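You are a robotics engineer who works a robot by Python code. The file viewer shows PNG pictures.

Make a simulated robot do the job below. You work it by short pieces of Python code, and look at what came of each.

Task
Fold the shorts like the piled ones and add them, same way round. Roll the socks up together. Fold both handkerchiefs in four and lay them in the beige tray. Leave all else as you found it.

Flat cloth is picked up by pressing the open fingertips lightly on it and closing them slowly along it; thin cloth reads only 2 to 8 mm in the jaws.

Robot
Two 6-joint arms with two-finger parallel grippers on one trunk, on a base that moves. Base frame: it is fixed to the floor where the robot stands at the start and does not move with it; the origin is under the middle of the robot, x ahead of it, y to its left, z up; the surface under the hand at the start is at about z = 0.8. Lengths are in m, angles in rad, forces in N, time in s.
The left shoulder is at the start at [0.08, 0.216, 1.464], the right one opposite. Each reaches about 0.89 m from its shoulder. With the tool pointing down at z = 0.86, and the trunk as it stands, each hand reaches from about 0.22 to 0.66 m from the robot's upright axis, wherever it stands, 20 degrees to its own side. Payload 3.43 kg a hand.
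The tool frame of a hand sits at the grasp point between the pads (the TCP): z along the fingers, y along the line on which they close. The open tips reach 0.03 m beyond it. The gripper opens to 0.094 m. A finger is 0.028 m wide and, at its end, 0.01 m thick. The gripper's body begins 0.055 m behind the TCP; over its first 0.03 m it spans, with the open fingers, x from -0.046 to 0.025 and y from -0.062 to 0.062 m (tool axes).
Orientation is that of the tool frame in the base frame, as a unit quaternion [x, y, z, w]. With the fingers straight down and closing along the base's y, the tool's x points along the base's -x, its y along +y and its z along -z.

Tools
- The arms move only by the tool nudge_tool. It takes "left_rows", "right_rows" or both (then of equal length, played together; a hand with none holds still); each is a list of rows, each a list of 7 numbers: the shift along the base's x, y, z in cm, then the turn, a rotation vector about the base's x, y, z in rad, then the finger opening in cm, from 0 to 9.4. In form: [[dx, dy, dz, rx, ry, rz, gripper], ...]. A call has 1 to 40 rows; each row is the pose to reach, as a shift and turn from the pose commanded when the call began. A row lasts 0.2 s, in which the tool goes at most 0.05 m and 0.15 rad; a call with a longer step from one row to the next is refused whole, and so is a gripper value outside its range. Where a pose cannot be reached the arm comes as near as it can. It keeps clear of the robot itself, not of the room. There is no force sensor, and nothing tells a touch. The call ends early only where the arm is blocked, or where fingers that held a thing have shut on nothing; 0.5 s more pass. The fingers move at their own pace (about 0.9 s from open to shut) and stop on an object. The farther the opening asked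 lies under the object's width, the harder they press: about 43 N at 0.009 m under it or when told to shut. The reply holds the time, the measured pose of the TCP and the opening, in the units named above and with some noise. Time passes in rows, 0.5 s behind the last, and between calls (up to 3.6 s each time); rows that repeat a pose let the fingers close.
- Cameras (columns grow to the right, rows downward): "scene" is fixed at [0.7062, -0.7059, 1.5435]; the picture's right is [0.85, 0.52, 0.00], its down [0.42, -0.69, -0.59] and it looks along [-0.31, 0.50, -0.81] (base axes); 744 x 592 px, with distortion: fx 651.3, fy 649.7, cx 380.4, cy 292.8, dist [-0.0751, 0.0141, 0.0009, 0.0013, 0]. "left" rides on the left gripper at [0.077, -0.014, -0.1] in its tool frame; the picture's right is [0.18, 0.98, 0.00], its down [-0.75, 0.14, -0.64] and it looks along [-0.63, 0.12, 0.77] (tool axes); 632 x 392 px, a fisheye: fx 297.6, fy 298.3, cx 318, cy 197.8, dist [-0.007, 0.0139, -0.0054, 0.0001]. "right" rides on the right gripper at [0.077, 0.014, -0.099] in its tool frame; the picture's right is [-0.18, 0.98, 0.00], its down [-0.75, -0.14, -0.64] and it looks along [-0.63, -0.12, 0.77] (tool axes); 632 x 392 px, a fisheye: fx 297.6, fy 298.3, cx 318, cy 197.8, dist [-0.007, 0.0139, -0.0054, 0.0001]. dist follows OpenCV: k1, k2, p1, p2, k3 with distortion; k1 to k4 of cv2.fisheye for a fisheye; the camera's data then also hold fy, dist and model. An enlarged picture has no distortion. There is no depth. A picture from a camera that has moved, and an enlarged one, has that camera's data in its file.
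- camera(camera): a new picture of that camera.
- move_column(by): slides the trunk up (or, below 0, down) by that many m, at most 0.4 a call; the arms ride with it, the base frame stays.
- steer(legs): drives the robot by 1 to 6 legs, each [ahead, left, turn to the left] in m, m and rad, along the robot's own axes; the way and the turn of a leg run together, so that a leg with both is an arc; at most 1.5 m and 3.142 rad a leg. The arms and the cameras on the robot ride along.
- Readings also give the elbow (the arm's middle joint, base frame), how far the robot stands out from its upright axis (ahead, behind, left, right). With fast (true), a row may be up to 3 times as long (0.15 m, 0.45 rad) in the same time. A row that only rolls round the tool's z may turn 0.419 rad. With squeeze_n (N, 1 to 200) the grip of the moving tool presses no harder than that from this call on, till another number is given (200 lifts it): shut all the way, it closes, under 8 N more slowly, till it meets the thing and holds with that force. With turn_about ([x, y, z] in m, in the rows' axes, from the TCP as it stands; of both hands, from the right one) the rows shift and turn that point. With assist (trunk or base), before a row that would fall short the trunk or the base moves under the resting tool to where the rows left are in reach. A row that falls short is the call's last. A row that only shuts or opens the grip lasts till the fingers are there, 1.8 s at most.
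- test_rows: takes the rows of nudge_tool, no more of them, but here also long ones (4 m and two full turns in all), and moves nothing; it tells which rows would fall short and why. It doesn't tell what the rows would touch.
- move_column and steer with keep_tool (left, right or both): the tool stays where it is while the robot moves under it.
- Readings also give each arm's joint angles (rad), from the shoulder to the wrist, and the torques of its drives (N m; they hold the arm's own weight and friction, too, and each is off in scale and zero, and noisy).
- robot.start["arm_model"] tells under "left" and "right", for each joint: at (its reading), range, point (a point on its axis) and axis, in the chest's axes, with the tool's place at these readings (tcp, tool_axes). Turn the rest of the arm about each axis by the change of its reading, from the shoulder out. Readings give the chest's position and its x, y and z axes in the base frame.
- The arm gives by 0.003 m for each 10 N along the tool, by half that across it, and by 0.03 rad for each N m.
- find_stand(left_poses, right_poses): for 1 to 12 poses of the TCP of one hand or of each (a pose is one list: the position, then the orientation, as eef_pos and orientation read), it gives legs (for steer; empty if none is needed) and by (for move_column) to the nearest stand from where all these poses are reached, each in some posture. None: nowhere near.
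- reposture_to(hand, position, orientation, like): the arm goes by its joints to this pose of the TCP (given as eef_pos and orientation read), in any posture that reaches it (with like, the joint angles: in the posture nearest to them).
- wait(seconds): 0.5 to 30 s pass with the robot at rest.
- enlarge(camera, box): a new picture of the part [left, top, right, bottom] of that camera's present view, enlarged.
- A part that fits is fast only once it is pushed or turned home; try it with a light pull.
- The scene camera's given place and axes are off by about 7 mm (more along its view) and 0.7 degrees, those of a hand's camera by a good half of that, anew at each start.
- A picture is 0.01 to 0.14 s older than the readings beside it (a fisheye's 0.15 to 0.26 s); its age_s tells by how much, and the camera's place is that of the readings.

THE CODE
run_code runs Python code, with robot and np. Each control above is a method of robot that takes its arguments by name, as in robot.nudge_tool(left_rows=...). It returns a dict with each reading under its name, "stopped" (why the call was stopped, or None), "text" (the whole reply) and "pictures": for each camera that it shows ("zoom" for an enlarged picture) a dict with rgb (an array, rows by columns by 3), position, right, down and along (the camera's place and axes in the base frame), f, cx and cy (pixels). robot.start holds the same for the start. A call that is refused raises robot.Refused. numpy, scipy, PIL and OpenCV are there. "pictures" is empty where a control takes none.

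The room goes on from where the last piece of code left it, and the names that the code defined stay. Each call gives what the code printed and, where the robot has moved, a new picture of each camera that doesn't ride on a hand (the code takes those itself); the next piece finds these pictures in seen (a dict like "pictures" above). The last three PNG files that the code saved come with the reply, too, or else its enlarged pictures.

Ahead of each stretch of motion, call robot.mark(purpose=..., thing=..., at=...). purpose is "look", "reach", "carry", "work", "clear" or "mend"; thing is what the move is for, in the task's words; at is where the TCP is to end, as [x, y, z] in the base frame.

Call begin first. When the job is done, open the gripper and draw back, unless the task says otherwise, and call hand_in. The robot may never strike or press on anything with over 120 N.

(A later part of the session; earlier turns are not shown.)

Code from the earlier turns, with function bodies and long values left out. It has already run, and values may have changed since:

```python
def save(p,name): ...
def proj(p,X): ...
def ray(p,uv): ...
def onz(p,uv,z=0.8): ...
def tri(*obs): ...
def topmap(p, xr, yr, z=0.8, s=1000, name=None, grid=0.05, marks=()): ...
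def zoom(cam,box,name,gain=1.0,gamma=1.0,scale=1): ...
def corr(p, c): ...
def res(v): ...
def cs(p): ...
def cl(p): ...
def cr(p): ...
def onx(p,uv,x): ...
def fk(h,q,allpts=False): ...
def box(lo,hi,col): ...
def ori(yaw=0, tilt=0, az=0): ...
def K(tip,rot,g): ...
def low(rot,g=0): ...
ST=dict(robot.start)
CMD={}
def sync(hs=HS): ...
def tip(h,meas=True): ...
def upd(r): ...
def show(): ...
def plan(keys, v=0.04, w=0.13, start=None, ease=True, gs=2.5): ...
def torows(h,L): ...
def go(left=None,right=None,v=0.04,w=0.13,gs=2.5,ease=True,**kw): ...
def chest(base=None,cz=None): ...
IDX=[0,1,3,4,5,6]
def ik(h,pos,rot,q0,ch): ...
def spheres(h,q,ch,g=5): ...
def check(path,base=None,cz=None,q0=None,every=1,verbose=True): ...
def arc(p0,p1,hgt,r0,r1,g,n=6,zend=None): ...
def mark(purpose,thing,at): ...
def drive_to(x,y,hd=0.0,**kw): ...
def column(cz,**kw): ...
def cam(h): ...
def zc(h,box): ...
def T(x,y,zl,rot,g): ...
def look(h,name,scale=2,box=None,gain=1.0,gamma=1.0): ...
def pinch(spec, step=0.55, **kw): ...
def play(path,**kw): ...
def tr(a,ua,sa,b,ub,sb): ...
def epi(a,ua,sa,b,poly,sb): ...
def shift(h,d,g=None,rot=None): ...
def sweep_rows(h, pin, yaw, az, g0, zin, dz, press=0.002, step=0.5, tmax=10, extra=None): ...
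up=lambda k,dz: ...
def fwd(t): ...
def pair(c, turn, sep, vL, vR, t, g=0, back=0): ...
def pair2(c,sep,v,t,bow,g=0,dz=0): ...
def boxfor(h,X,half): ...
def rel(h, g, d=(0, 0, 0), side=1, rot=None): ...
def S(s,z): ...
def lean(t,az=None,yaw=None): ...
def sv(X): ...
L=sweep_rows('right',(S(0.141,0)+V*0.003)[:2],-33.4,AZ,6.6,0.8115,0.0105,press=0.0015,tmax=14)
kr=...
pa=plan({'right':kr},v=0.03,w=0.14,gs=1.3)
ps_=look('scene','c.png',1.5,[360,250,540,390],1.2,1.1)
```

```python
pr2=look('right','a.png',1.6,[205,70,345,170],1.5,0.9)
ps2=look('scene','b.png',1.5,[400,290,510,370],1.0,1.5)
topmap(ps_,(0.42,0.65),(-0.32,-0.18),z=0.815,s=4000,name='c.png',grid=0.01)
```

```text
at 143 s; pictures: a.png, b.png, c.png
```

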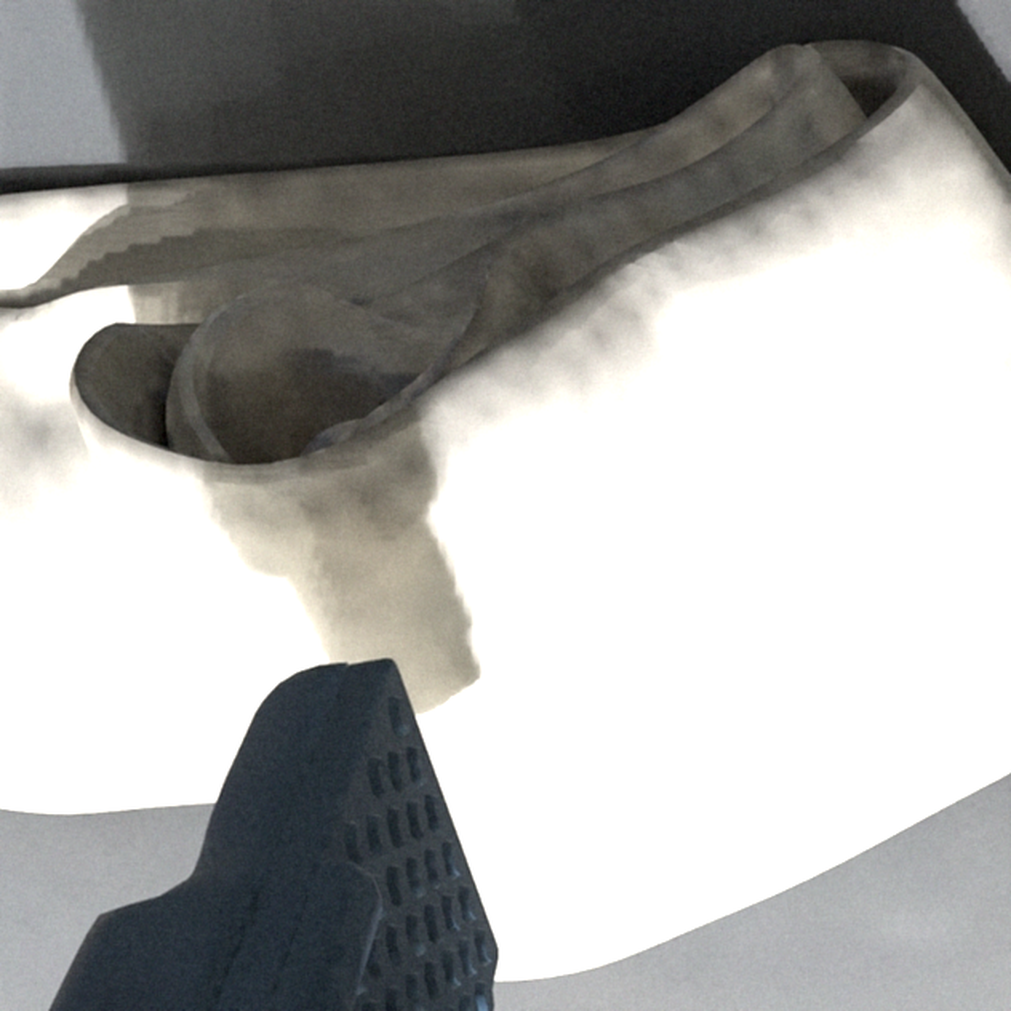

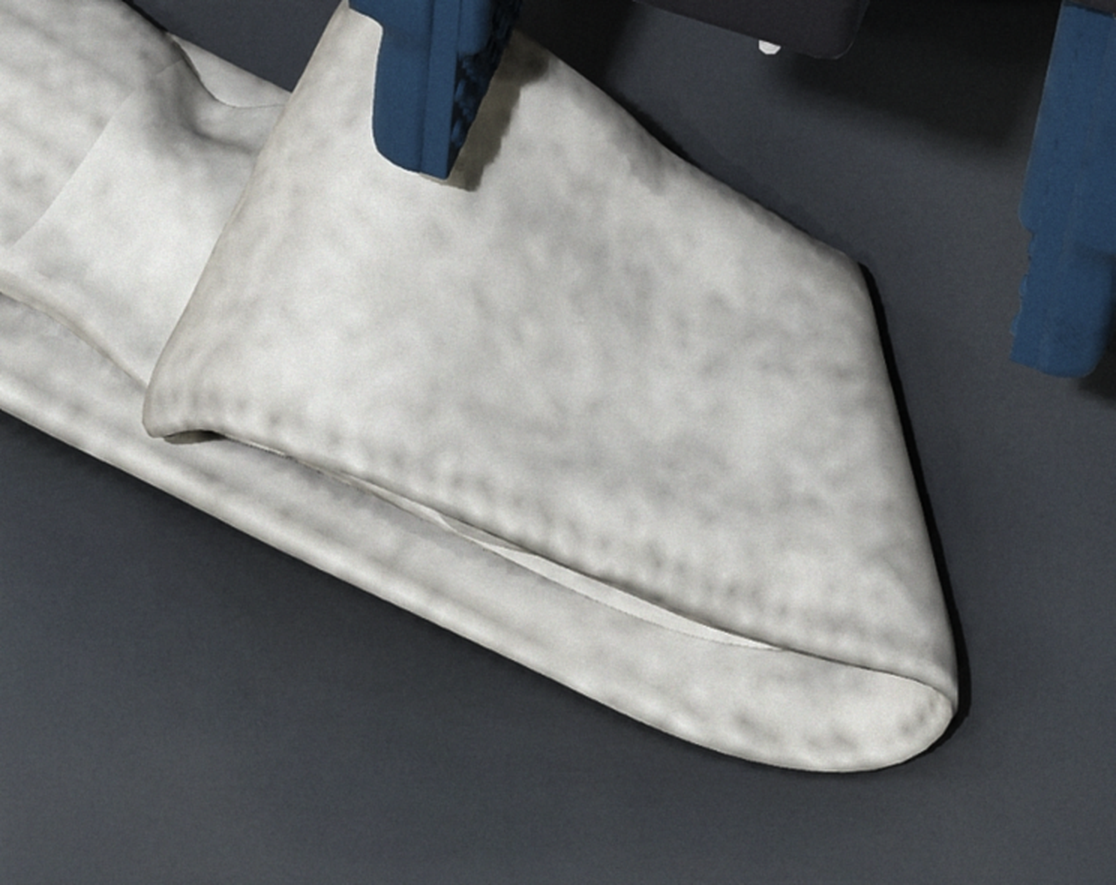

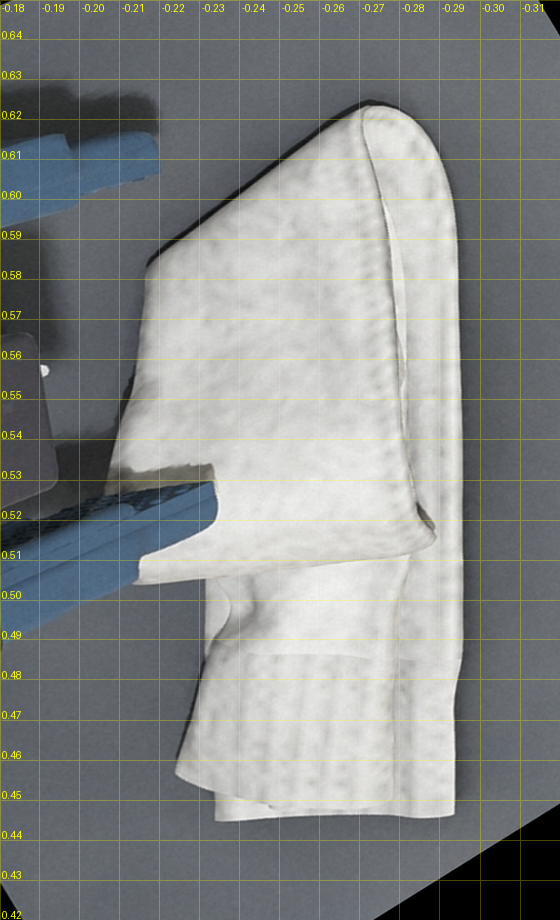

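```python
prc=zc('right',[60,0,400,220]); print('cuff',[onz(prc,proj(prc,np.array(X)),0.805) for X in[(0.445,-0.23,0.805)]])
topmap(prc,(0.42,0.65),(-0.32,-0.18),z=0.806,s=4000,name='c.png',grid=0.01)
L=sweep_rows('right',(0.478,-0.254),-90,0,4.8,0.8058,0.0052,press=0.0015)
pa=plan({'right':[K((0.49,-0.255,0.862),ori(-87,5),5.2),up(L[0],0.025),L[0]]},v=[0.035,0.02,0.013]); q=check(pa,every=2)
kr=[K((0.50,-0.252,0.88),ori(-85,20),0),K((0.55,-0.225,0.99),ori(-50,33),0),K((0.575,-0.14,1.095),ori(0,40),0)]
kl=[K((0.57,0.09,0.915),ori(-85,14),5),K((0.55,0.17,0.93),ori(-60,16),5),K((0.53,0.26,0.94),ori(-40,18),5)]
pb=plan({'right':kr,'left':kl},v=0.035,start={'right':L[-1],'left':CMD['left']}); q=check(pb,every=2,q0=q)
```

```text
cuff [array([ 0.445, -0.23 ,  0.805])]
 0 | r [ 0.06  0.30  1.76  0.01 -2.01  1.39] e0.002 wall0.199 sill0.30 tab0.143 | gap 0.159
 2 | r [ 0.07  0.10  2.00  0.01 -2.01  1.45] e0.003 wall0.267 sill0.34 tab0.134 | gap 0.168
 4 | r [ 0.07 -0.01  2.06  0.01 -1.95  1.48] e0.000 wall0.301 sill0.37 tab0.110 | gap 0.180
 6 | r [ 0.07 -0.04  2.00  0.01 -1.86  1.49] e0.000 wall0.305 sill0.38 tab0.083 | gap 0.187
 7 | r [ 0.07 -0.05  1.99  0.01 -1.84  1.49] e0.000 wall0.305 sill0.38 tab0.076 | gap 0.189
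 0 | l [-0.31  0.32  1.84 -0.08 -1.93 -1.34] e0.000 wall0.200 sill0.58 tab0.166 | r [ 0.07 -0.04  2.03  0.02 -1.78  1.48] e0.000 wall0.291 sill0.36 tab0.091 | gap 0.184
 2 | l [-0.26  0.30  1.90 -0.07 -1.97 -1.24] e0.000 wall0.206 sill0.61 tab0.166 | r [ 0.07 -0.01  2.17  0.02 -1.81  1.40] e0.000 wall0.287 sill0.35 tab0.143 | gap 0.198
 4 | l [-0.20  0.27  1.97 -0.05 -1.99 -1.13] e0.000 wall0.216 sill0.64 tab0.163 | r [ 0.03  0.06  2.24  0.00 -1.85  1.20] e0.000 wall0.277 sill0.35 tab0.183 | gap 0.220
 6 | l [-0.12  0.24  2.03 -0.04 -2.00 -1.04] e0.000 wall0.225 sill0.67 tab0.162 | r [-0.00  0.11  2.28 -0.01 -1.87  1.00] e0.000 wall0.263 sill0.35 tab0.205 | gap 0.242
 8 | l [-0.05  0.21  2.08 -0.02 -2.01 -0.96] e0.001 wall0.234 sill0.70 tab0.182 | r [-0.04  0.17  2.32 -0.02 -1.90  0.80] e0.000 wall0.252 sill0.36 tab0.220 | gap 0.264
10 | l [ 0.02  0.19  2.12  0.00 -2.01 -0.92] e0.002 wall0.241 sill0.73 tab0.181 | r [-0.10  0.24  2.33 -0.07 -1.96  0.59] e0.000 wall0.243 sill0.37 tab0.207 | gap 0.279
12 | l [ 0.09  0.18  2.14  0.03 -2.01 -0.88] e0.003 wall0.248 sill0.75 tab0.180 | r [-0.17  0.31  2.34 -0.12 -2.00  0.38] e0.000 wall0.237 sill0.38 tab0.191 | gap 0.293
14 | l [ 0.15  0.17  2.16  0.05 -2.01 -0.84] e0.003 wall0.255 sill0.78 tab0.180 | r [-0.25  0.36  2.34 -0.18 -2.01  0.18] e0.004 wall0.233 sill0.40 tab0.200 | gap 0.294
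15 | l [ 0.17  0.17  2.16  0.05 -2.01 -0.83] e0.003 wall0.257 sill0.78 tab0.180 | r [-0.28  0.37  2.35 -0.19 -2.01  0.12] e0.005 wall0.233 sill0.41 tab0.202 | gap 0.292
at 143 s; pictures: c.png
```

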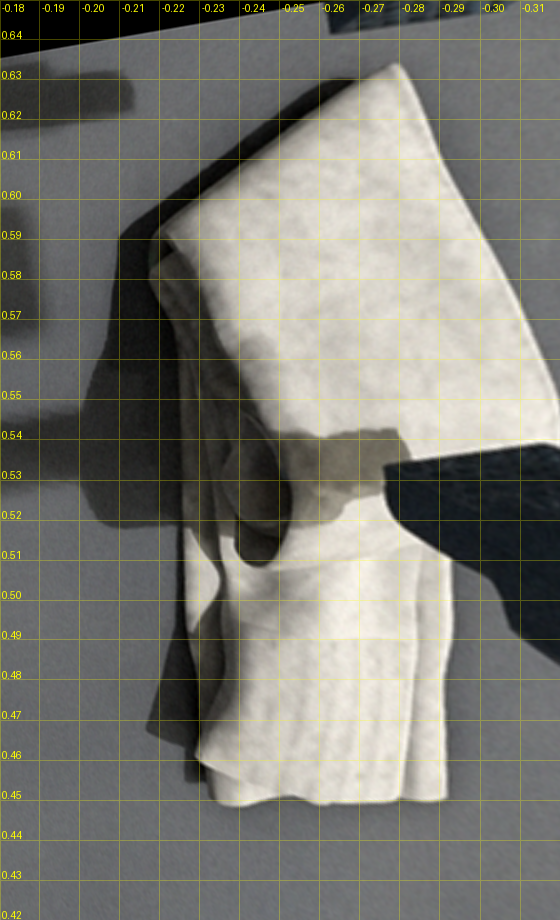

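```python
L=sweep_rows('right',(0.483,-0.258),-90,0,4.6,0.8058,0.0052,press=0.0015)
mark('mend','socks',L[0][0])
ok=go(right=[K((0.485,-0.257,0.862),ori(-87,9),5.0),up(L[0],0.025),L[0]],v=[0.035,0.02,0.013])
if ok: ok=play({'right':L[1:]})
show()
pr_=look('right','a.png',1.5,[200,50,440,210],1.3,0.9)
kr=[K((0.505,-0.255,0.88),ori(-85,20),0),K((0.555,-0.225,0.99),ori(-50,36),0),K((0.585,-0.14,1.095),ori(0,44),0)]
kl=[K((0.57,0.09,0.915),ori(-85,17),5),K((0.555,0.17,0.93),ori(-60,20),5),K((0.54,0.25,0.94),ori(-40,23),5)]
if ok and ST['right_opening']>0.0035:
    mark('mend','socks',kr[-1][0]); go(right=kr,left=kl,v=0.035); show()
pr_=look('right','b.png',1.5,[60,0,570,300],1.2,0.9)
ps_=look('scene','c.png',1.5,[380,60,680,400],1.1,1.1)
```

```text
left tip [0.5775 0.062  0.9049] err mm [-0.3 -0.6  0.1] rot 0.000 open 0.0493 q [-0.314, 0.325, 0.0, 1.831, -0.077, -1.923, -1.379] tau [-1.0, 14.31, 1.19, 8.06, -0.08, 0.35, 0.08]
right tip [ 0.4794 -0.2584  0.8051] err mm [-0.6 -0.4  1.3] rot 0.002 open 0.0067 q [0.075, -0.03, 0.0, 1.969, 0.016, -1.765, 1.489] tau [0.05, 7.0, -0.08, 4.29, -0.01, 0.9, -0.16]
t 147.3 base [0.0251, -0.0117, -0.008] chest [0.0256, -0.0139, 1.32]
left tip [0.5403 0.2495 0.9399] err mm [ 0.3 -0.5 -0.1] rot 0.006 open 0.0493 q [0.155, 0.138, 0.0, 2.185, 0.066, -1.923, -0.813] tau [-0.92, 10.34, 1.03, 7.37, 0.05, 0.57, 0.04]
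right tip [ 0.5851 -0.1412  1.0947] err mm [ 0.1 -1.2 -0.3] rot 0.004 open 0.0061 q [-0.284, 0.356, 0.0, 2.342, -0.206, -1.946, 0.124] tau [0.41, 10.41, -0.09, 3.06, -0.03, 1.39, -0.13]
t 151.1 base [0.0251, -0.0117, -0.008] chest [0.0262, -0.0143, 1.32]
at 152 s; pictures: scene, a.png, b.png, c.png
```

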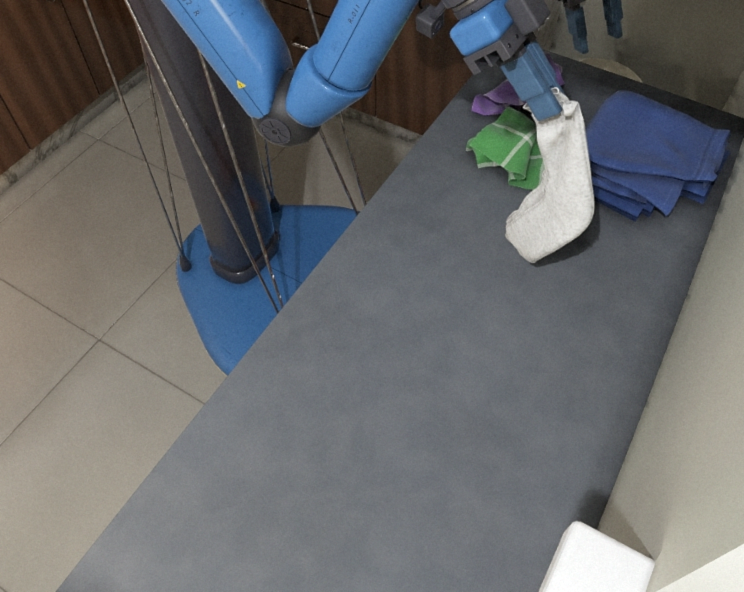

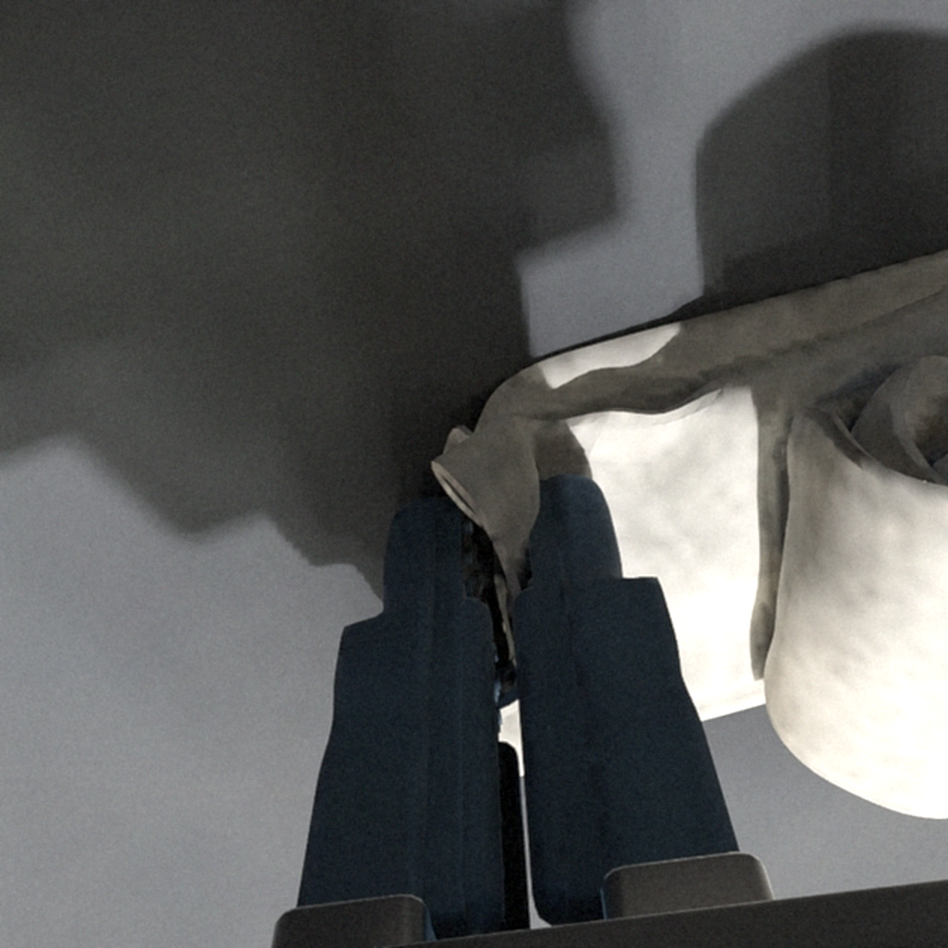

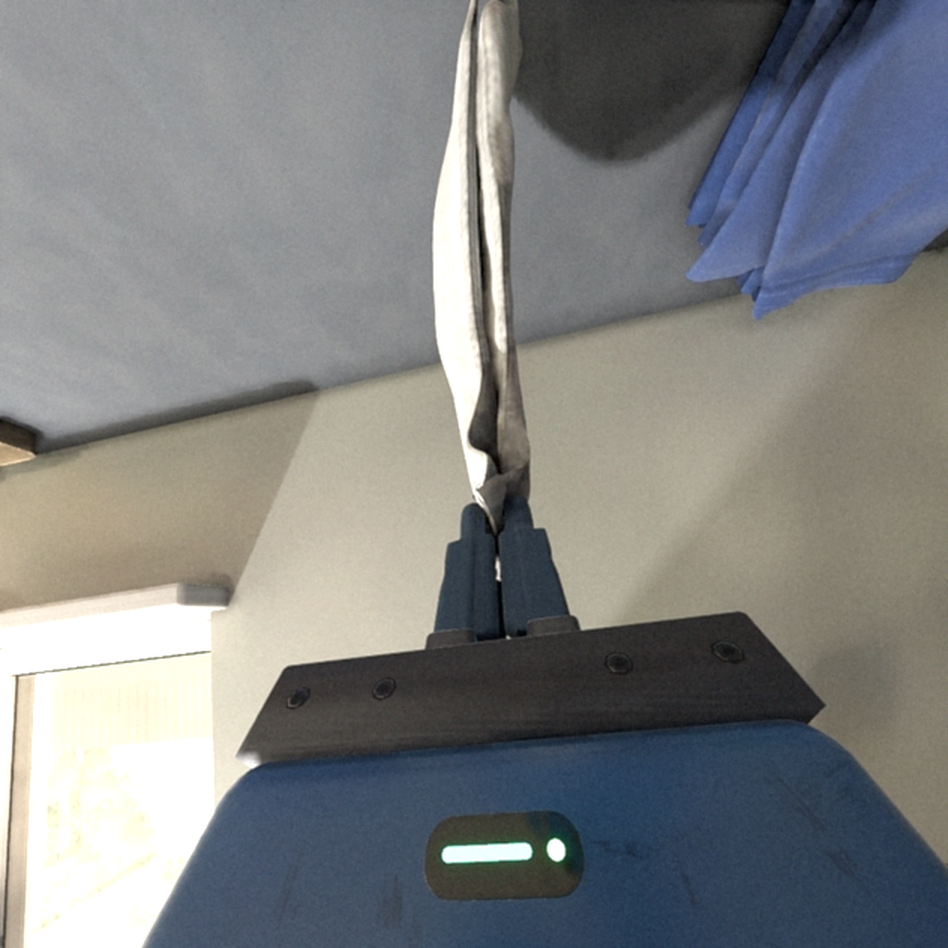

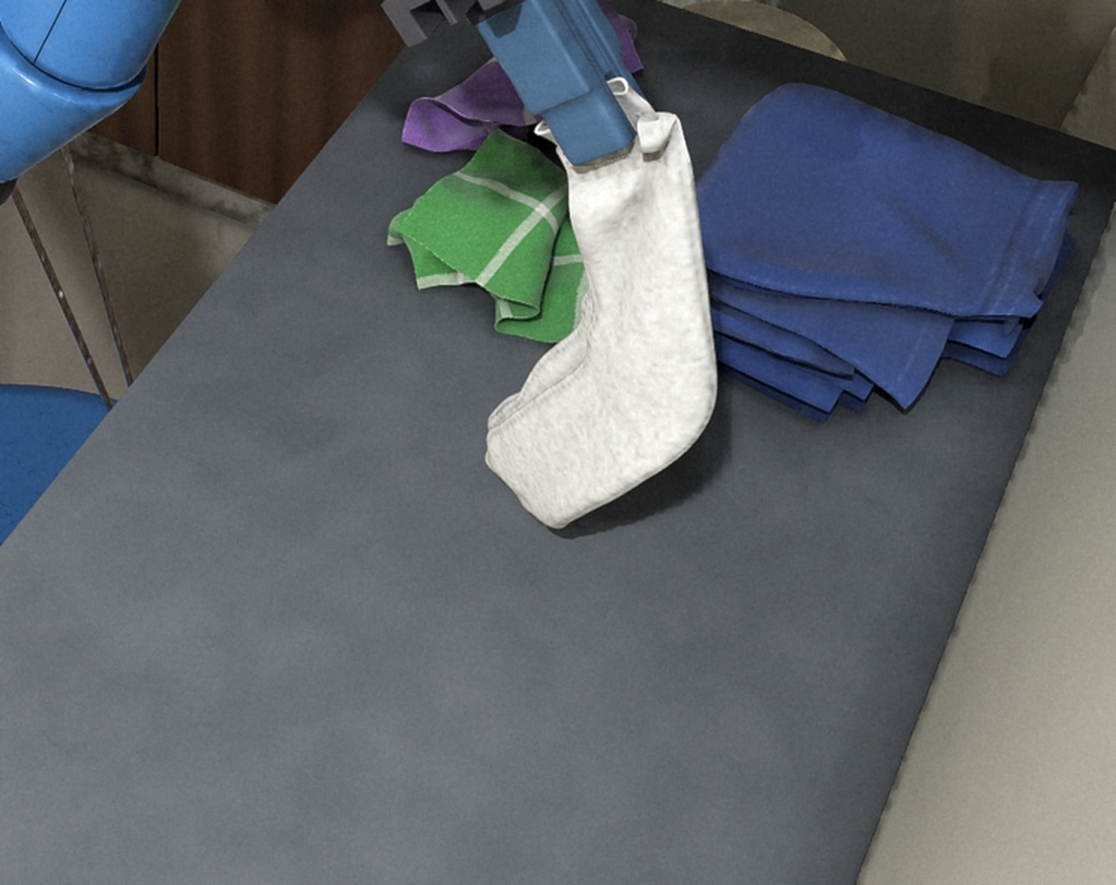

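```python
pr_=look('right','a.png',1.5,[200,0,440,120],1.2,0.9)
pl_=look('left','b.png',1.5,boxfor('left',(0.56,-0.13,0.9),70),1.0,1.1)
ps_=look('scene','c.png',1.5,[480,160,620,290],1.0,1.3)
```

```text
at 153 s; pictures: a.png, b.png, c.png
```

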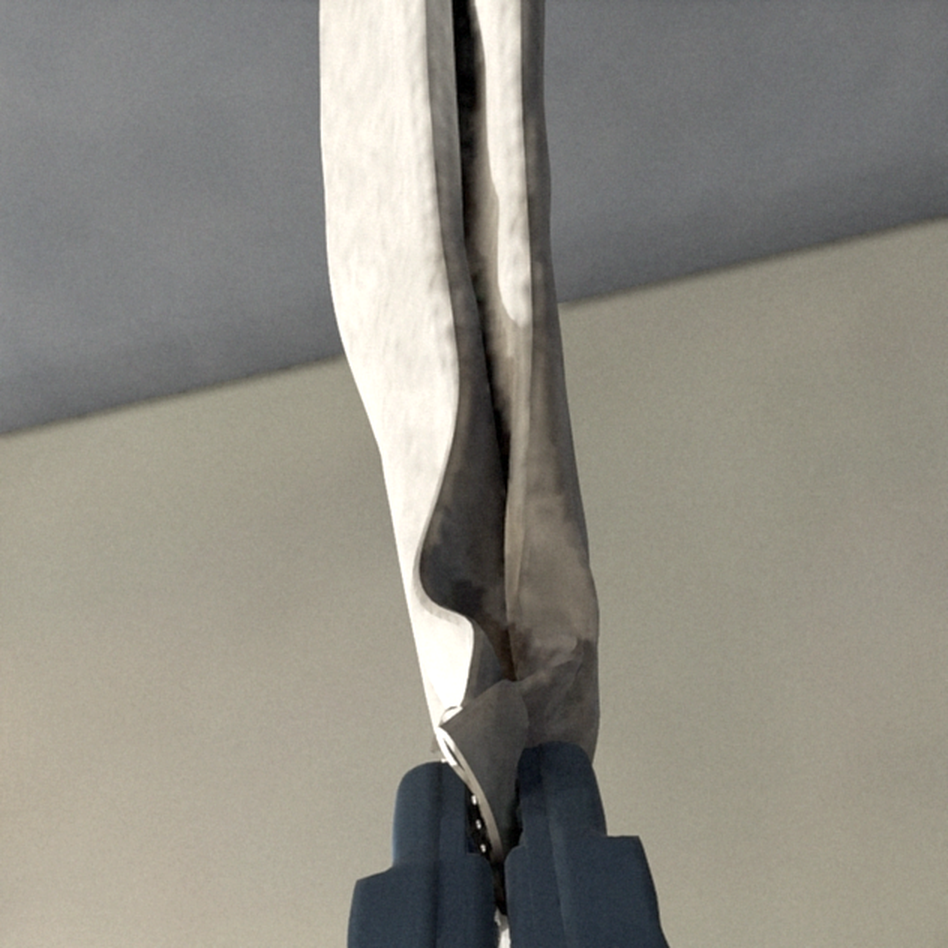

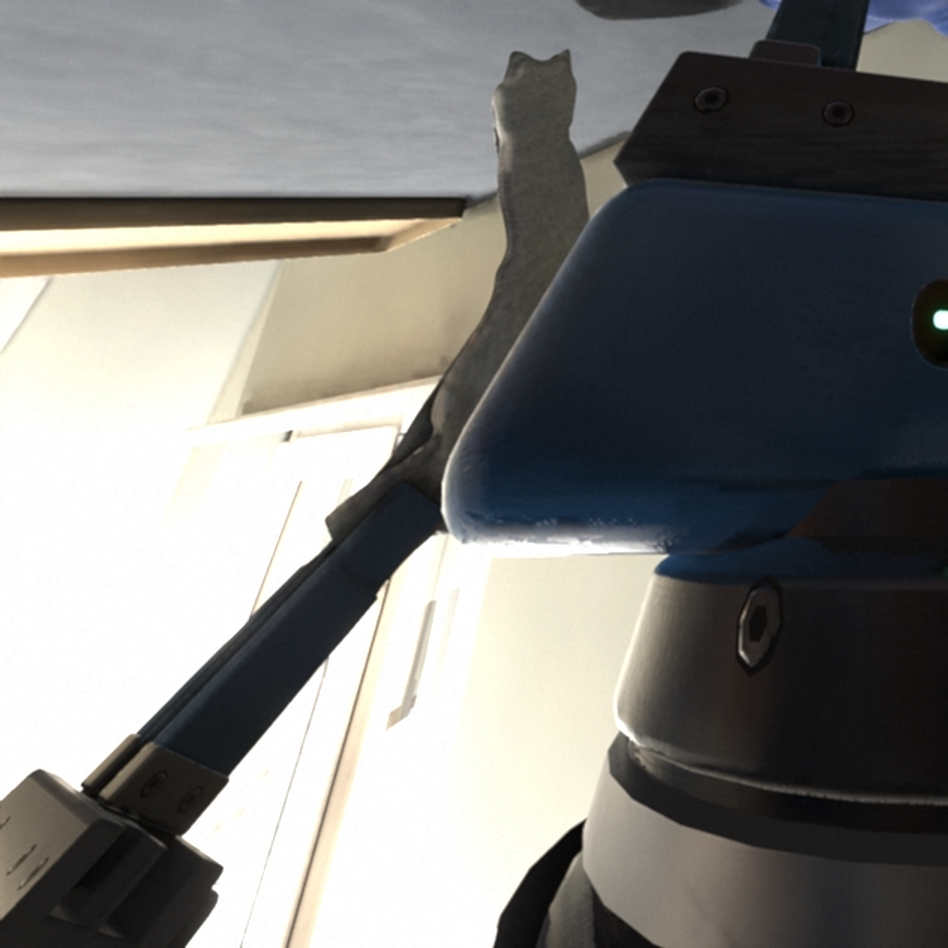

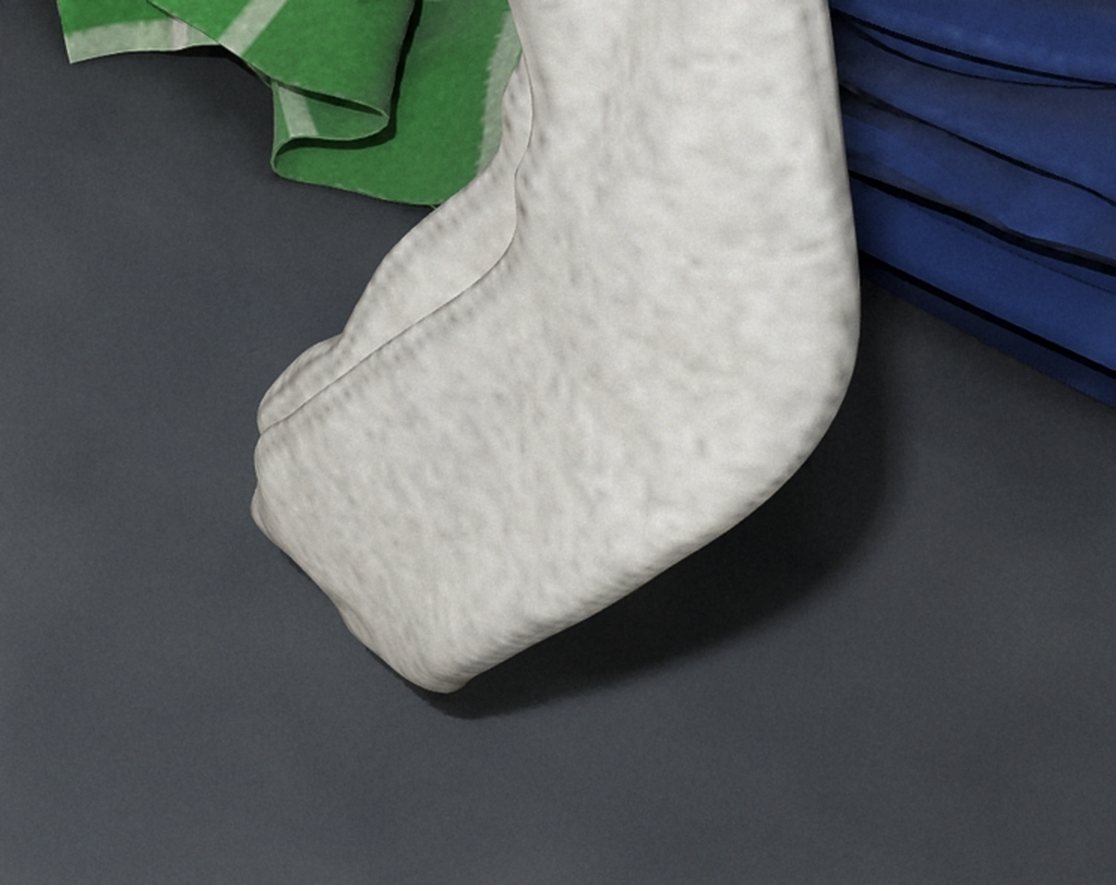

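```python
show()
```

```text
left tip [0.5403 0.2495 0.9399] err mm [ 0.3 -0.5 -0.1] rot 0.006 open 0.0493 q [0.155, 0.138, 0.0, 2.185, 0.066, -1.923, -0.813] tau [-0.92, 10.34, 1.03, 7.37, 0.05, 0.57, 0.04]
right tip [ 0.5851 -0.1412  1.0947] err mm [ 0.1 -1.2 -0.3] rot 0.004 open 0.0061 q [-0.284, 0.356, 0.0, 2.342, -0.206, -1.946, 0.124] tau [0.41, 10.41, -0.09, 3.06, -0.03, 1.39, -0.13]
t 151.1 base [0.0251, -0.0117, -0.008] chest [0.0262, -0.0143, 1.32]
at 153 s; pictures: none, as the robot has not moved
```

```python
a=look('scene','a.png',1.6); b=look('left','b.png',2); c=look('right','c.png',2)
```

```text
at 153 s; pictures: a.png, b.png, c.png
```

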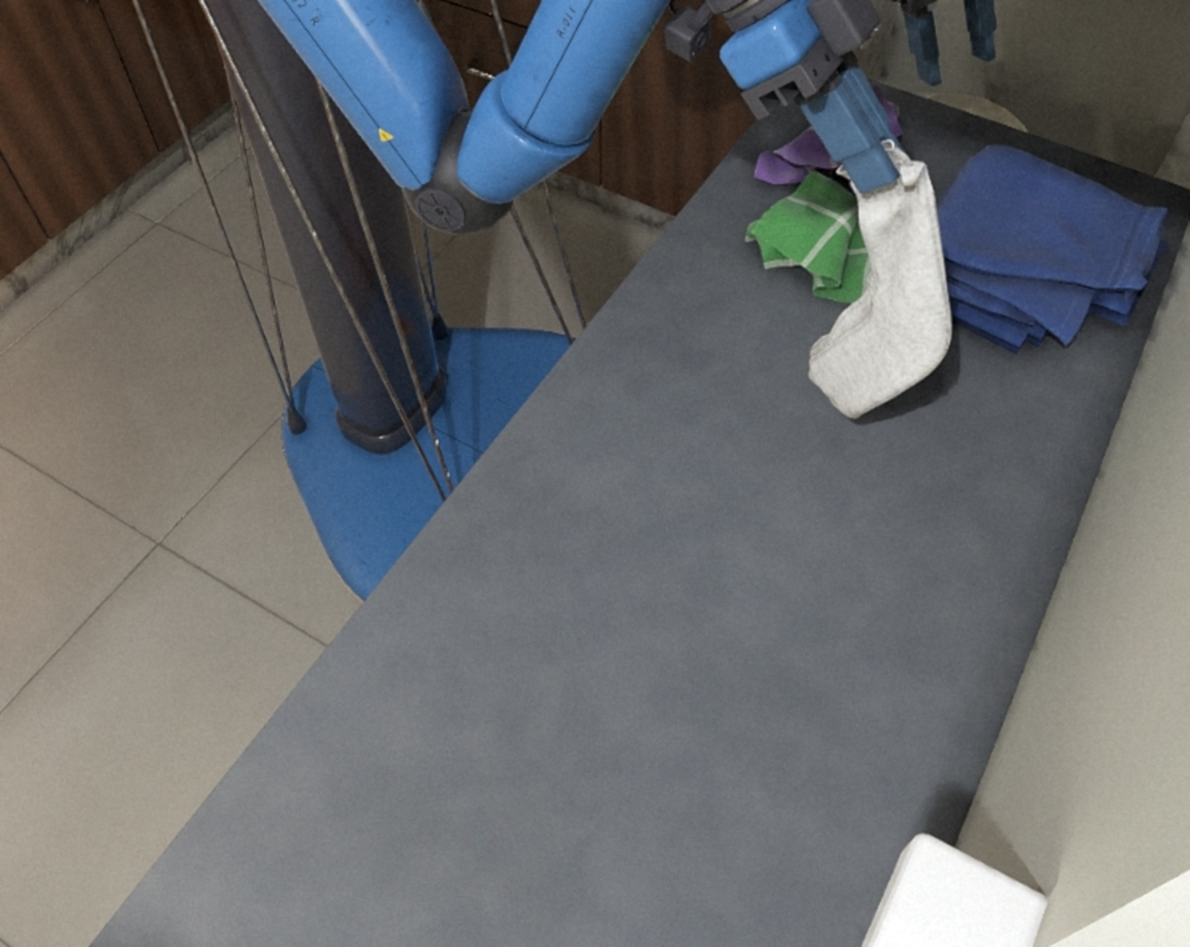

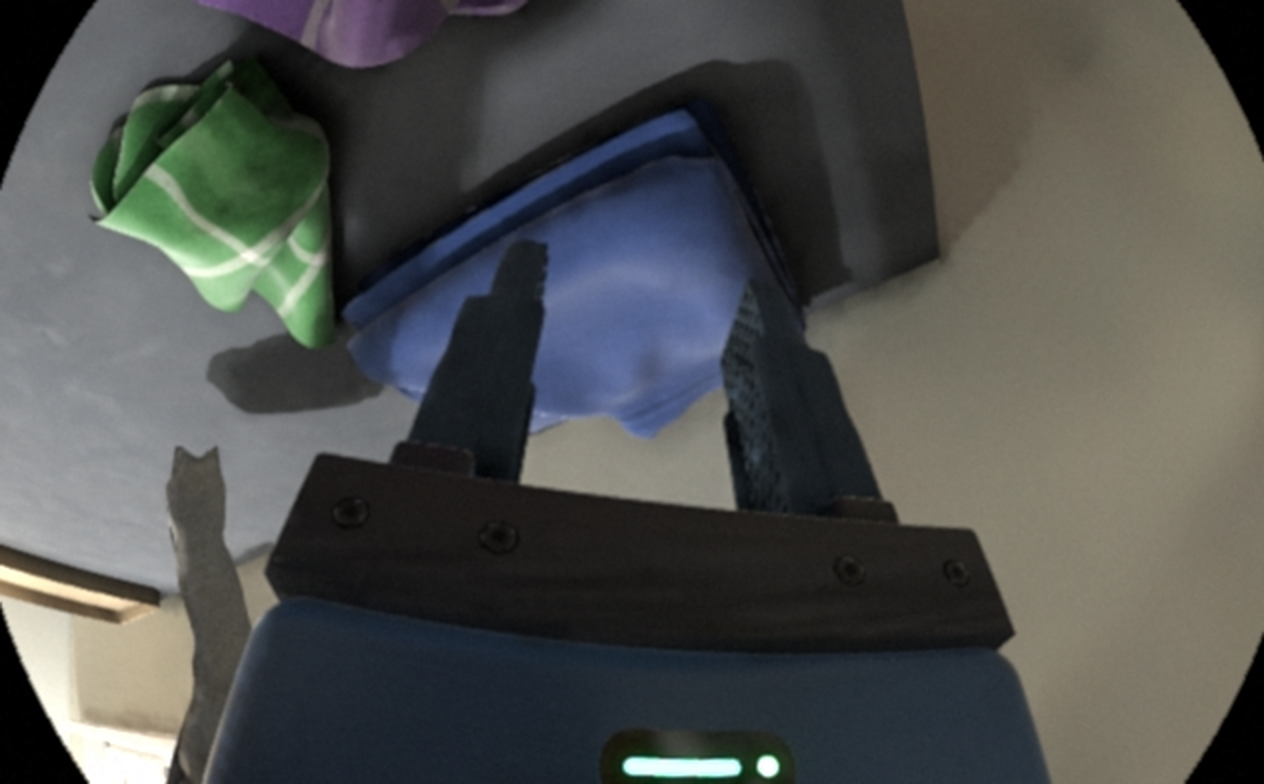

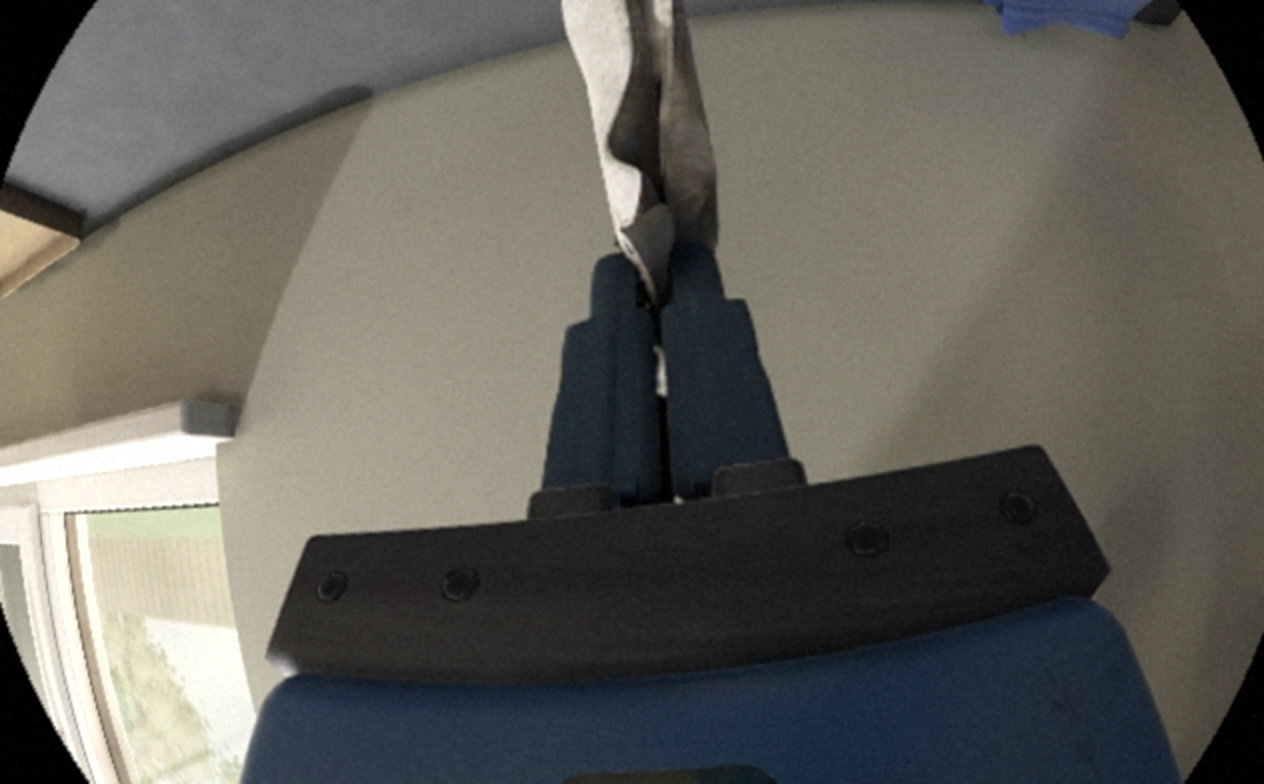

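```python
for j in robot.start['arm_model']['right']['joints'] if 'joints' in robot.start['arm_model']['right'] else robot.start['arm_model']['right']:
    print(j)
a=look('scene','a.png',1.5,[470,60,650,280]); b=look('left','b.png',1.5,[40,200,180,392]); print(a['rgb'].shape,b['rgb'].shape)
```

```text
at
range
point
axis
slides
tcp
tool_axes
(590, 744, 3) (632, 632, 3)
at 153 s; pictures: a.png, b.png
```

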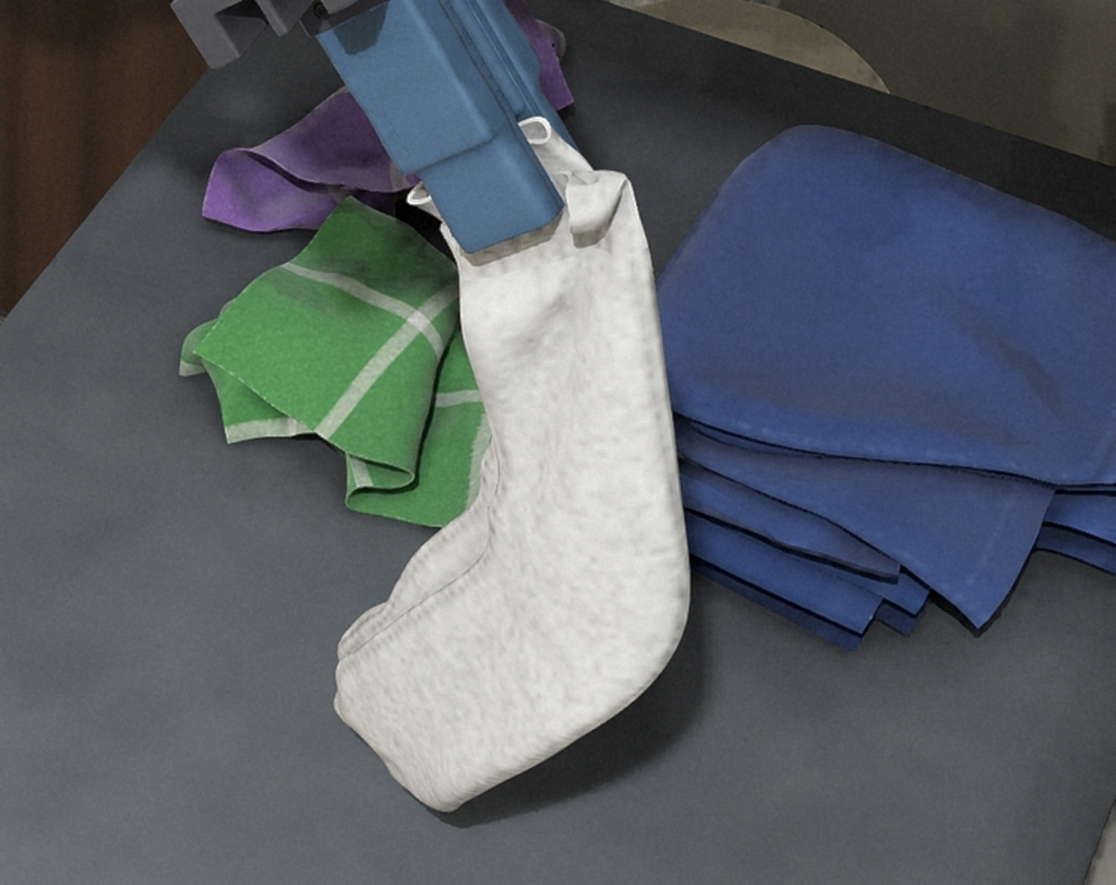

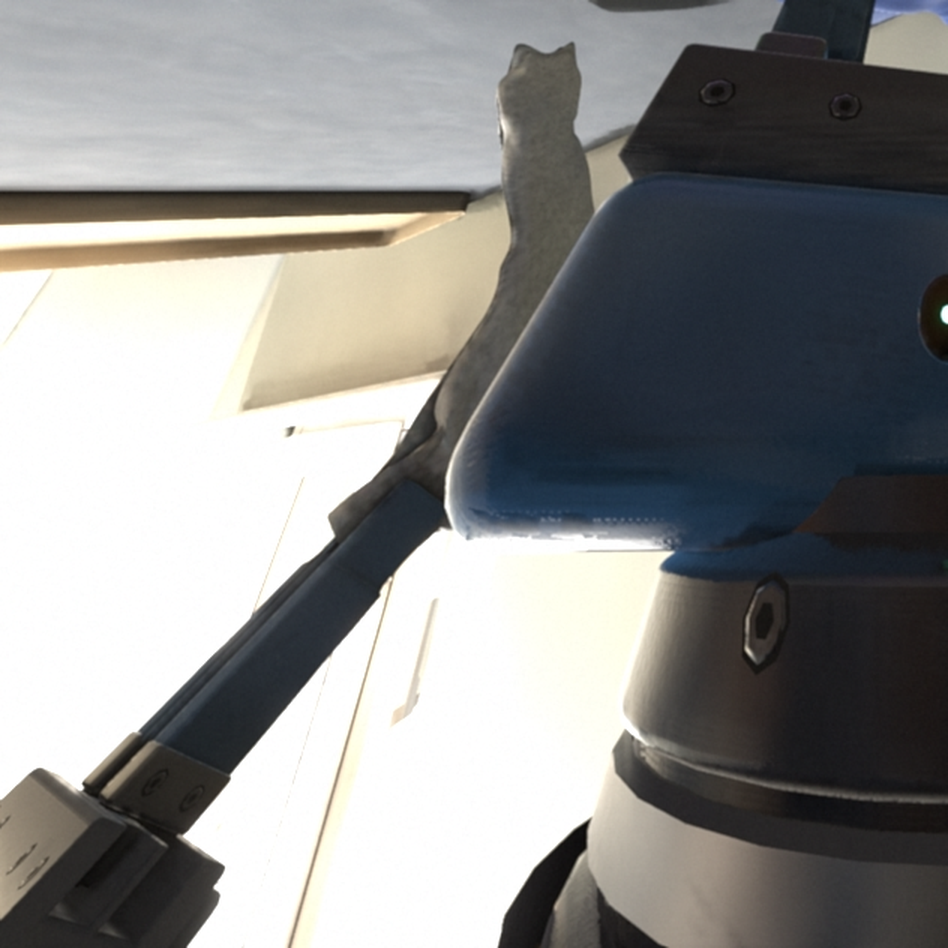

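```python
m=robot.start['arm_model']['right']
for k in m: print(k, np.round(np.array(m[k],float),3).tolist() if k!='slides' else m[k])
print(IDX)
```

```text
at [0.239, 0.168, 0.0, 1.813, 0.001, -1.981, -0.238]
range [[-1.868, 1.868], [-1.152, 2.164], [0.0, 0.0], [0.035, 2.566], [-2.862, 2.862], [-2.007, 2.007], [-3.002, 3.002]]
point [[0.08, -0.216, 0.102], [0.08, -0.216, 0.0], [0.097, -0.22, -0.107], [0.174, -0.239, -0.351], [0.279, -0.264, -0.344], [0.472, -0.311, -0.258], [0.472, -0.311, -0.328]]
axis [[0.0, 0.0, -1.0], [-0.236, -0.972, 0.0], [0.0, 0.0, 0.0], [-0.236, -0.972, 0.0], [0.891, -0.217, 0.399], [-0.236, -0.972, -0.001], [0.001, 0.001, -1.0]]
slides [False, False, False, False, False, False, False]
tcp [0.472, -0.311, -0.463]
tool_axes [[-1.0, 0.0, -0.001], [0.0, 1.0, 0.001], [0.001, 0.001, -1.0]]
[0, 1, 3, 4, 5, 6]
at 153 s; pictures: none, as the robot has not moved
```

```python
def ony(p,uv,y):
    D=ray(p,np.array(uv,float)); return p['position']+(y-p['position'][1])/D[1]*D
for n,u in dict(cl=(455,255),cr=(632,175),heel=(685,620),ank=(490,555),t1=(340,660),t2=(445,810)).items():
    print(n,ony(a,np.array(u)/1.5,-0.145).round(3))
P=plan({'right':[K((0.58,-0.148,1.055),ori(0,39),0),K((0.575,-0.25,0.95),ori(0,21),0),K((0.57,-0.35,0.855),ori(0,3),0),K((0.57,-0.40,0.818),ori(0,0),0)]},v=0.03)
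check(P,every=2)
mark('work','socks',(0.57,-0.40,0.848))
print(play(P)); show()
a=look('scene','a.png',1.4,[300,150,620,420]); c=look('right','b.png',2)
```

```text
cl [ 0.569 -0.145  1.086]
cr [ 0.609 -0.145  1.128]
heel [ 0.662 -0.145  0.991]
ank [ 0.602 -0.145  0.986]
t1 [ 0.565 -0.145  0.917]
t2 [ 0.613 -0.145  0.869]
 0 | r [-0.27  0.33  2.33 -0.18 -1.93  0.13] e0.000 wall0.227 sill0.40 tab0.193 | gap 0.291
 2 | r [-0.19  0.28  2.25 -0.11 -1.93  0.11] e0.000 wall0.230 sill0.38 tab0.208 | gap 0.304
 4 | r [-0.06  0.26  2.16 -0.03 -1.94  0.04] e0.000 wall0.231 sill0.34 tab0.172 | gap 0.323
 6 | r [ 0.06  0.27  2.03  0.03 -1.96 -0.06] e0.000 wall0.229 sill0.29 tab0.167 | gap 0.340
 8 | r [ 0.16  0.30  1.87  0.04 -1.96 -0.15] e0.000 wall0.216 sill0.26 tab0.163 | gap 0.354
10 | r [ 0.24  0.35  1.67  0.02 -1.94 -0.24] e0.000 wall0.202 sill0.23 tab0.140 | gap 0.372
12 | r [ 0.32  0.40  1.47  0.00 -1.87 -0.33] e0.000 wall0.195 sill0.20 tab0.105 | gap 0.392
13 | r [ 0.35  0.42  1.42 -0.00 -1.84 -0.35] e0.000 wall0.193 sill0.18 tab0.096 | gap 0.399
True
left tip [0.5402 0.2499 0.9398] err mm [ 0.2 -0.1 -0.2] rot 0.007 open 0.0493 q [0.154, 0.138, 0.0, 2.185, 0.066, -1.923, -0.813] tau [-0.94, 10.5, 1.15, 7.55, 0.06, 0.51, 0.14]
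right tip [ 0.5698 -0.4007  0.8182] err mm [-0.2 -0.7  0.2] rot 0.003 open 0.006 q [0.342, 0.415, 0.0, 1.428, 0.0, -1.845, -0.349] tau [-0.23, 13.04, -0.26, 4.98, -0.16, 0.1, -0.13]
t 156.4 base [0.0251, -0.0117, -0.008] chest [0.026, -0.0138, 1.32]
at 156 s; pictures: scene, a.png, b.png
```

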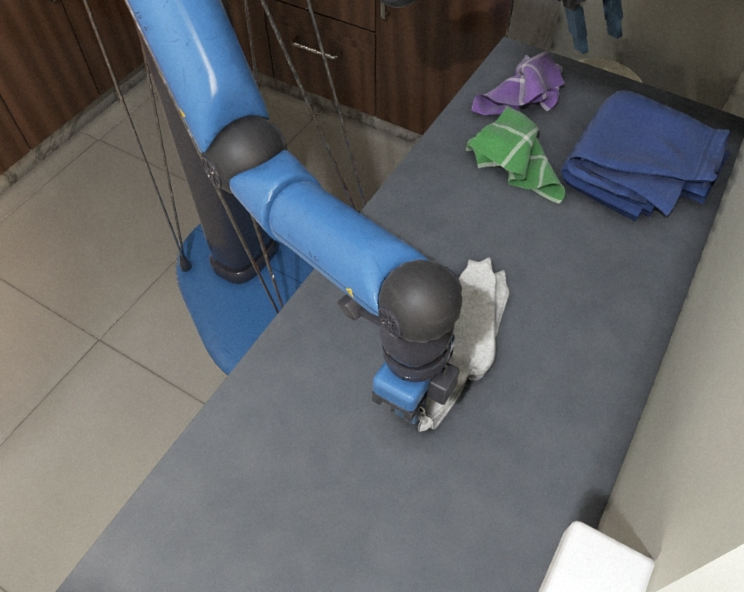

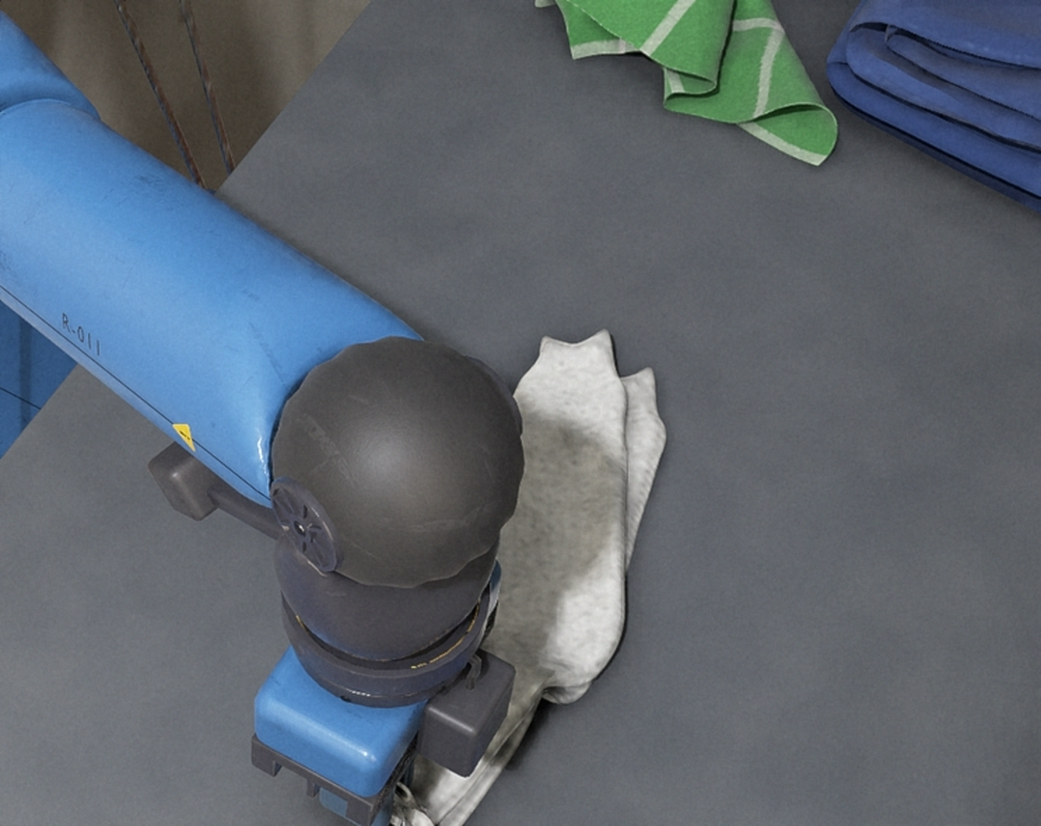

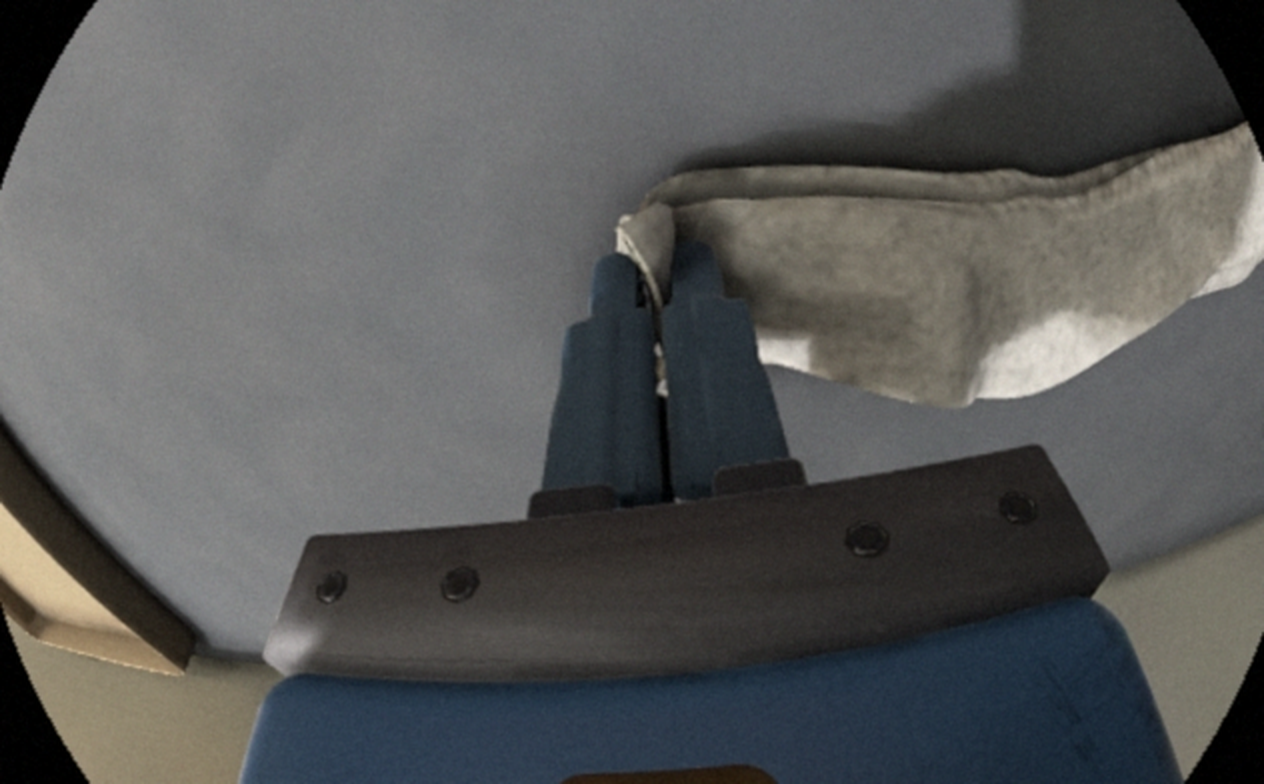

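```python
c=cam('right'); s=zc('scene',[380,230,560,450])
topmap(c,(0.44,0.68),(-0.44,-0.08),0.806,3000,'a.png',0.02)
topmap(s,(0.44,0.68),(-0.44,-0.08),0.806,3000,'b.png',0.02)
look('scene','c.png',1.3,[390,350,490,450]);
```

```text
at 156 s; pictures: a.png, b.png, c.png
```

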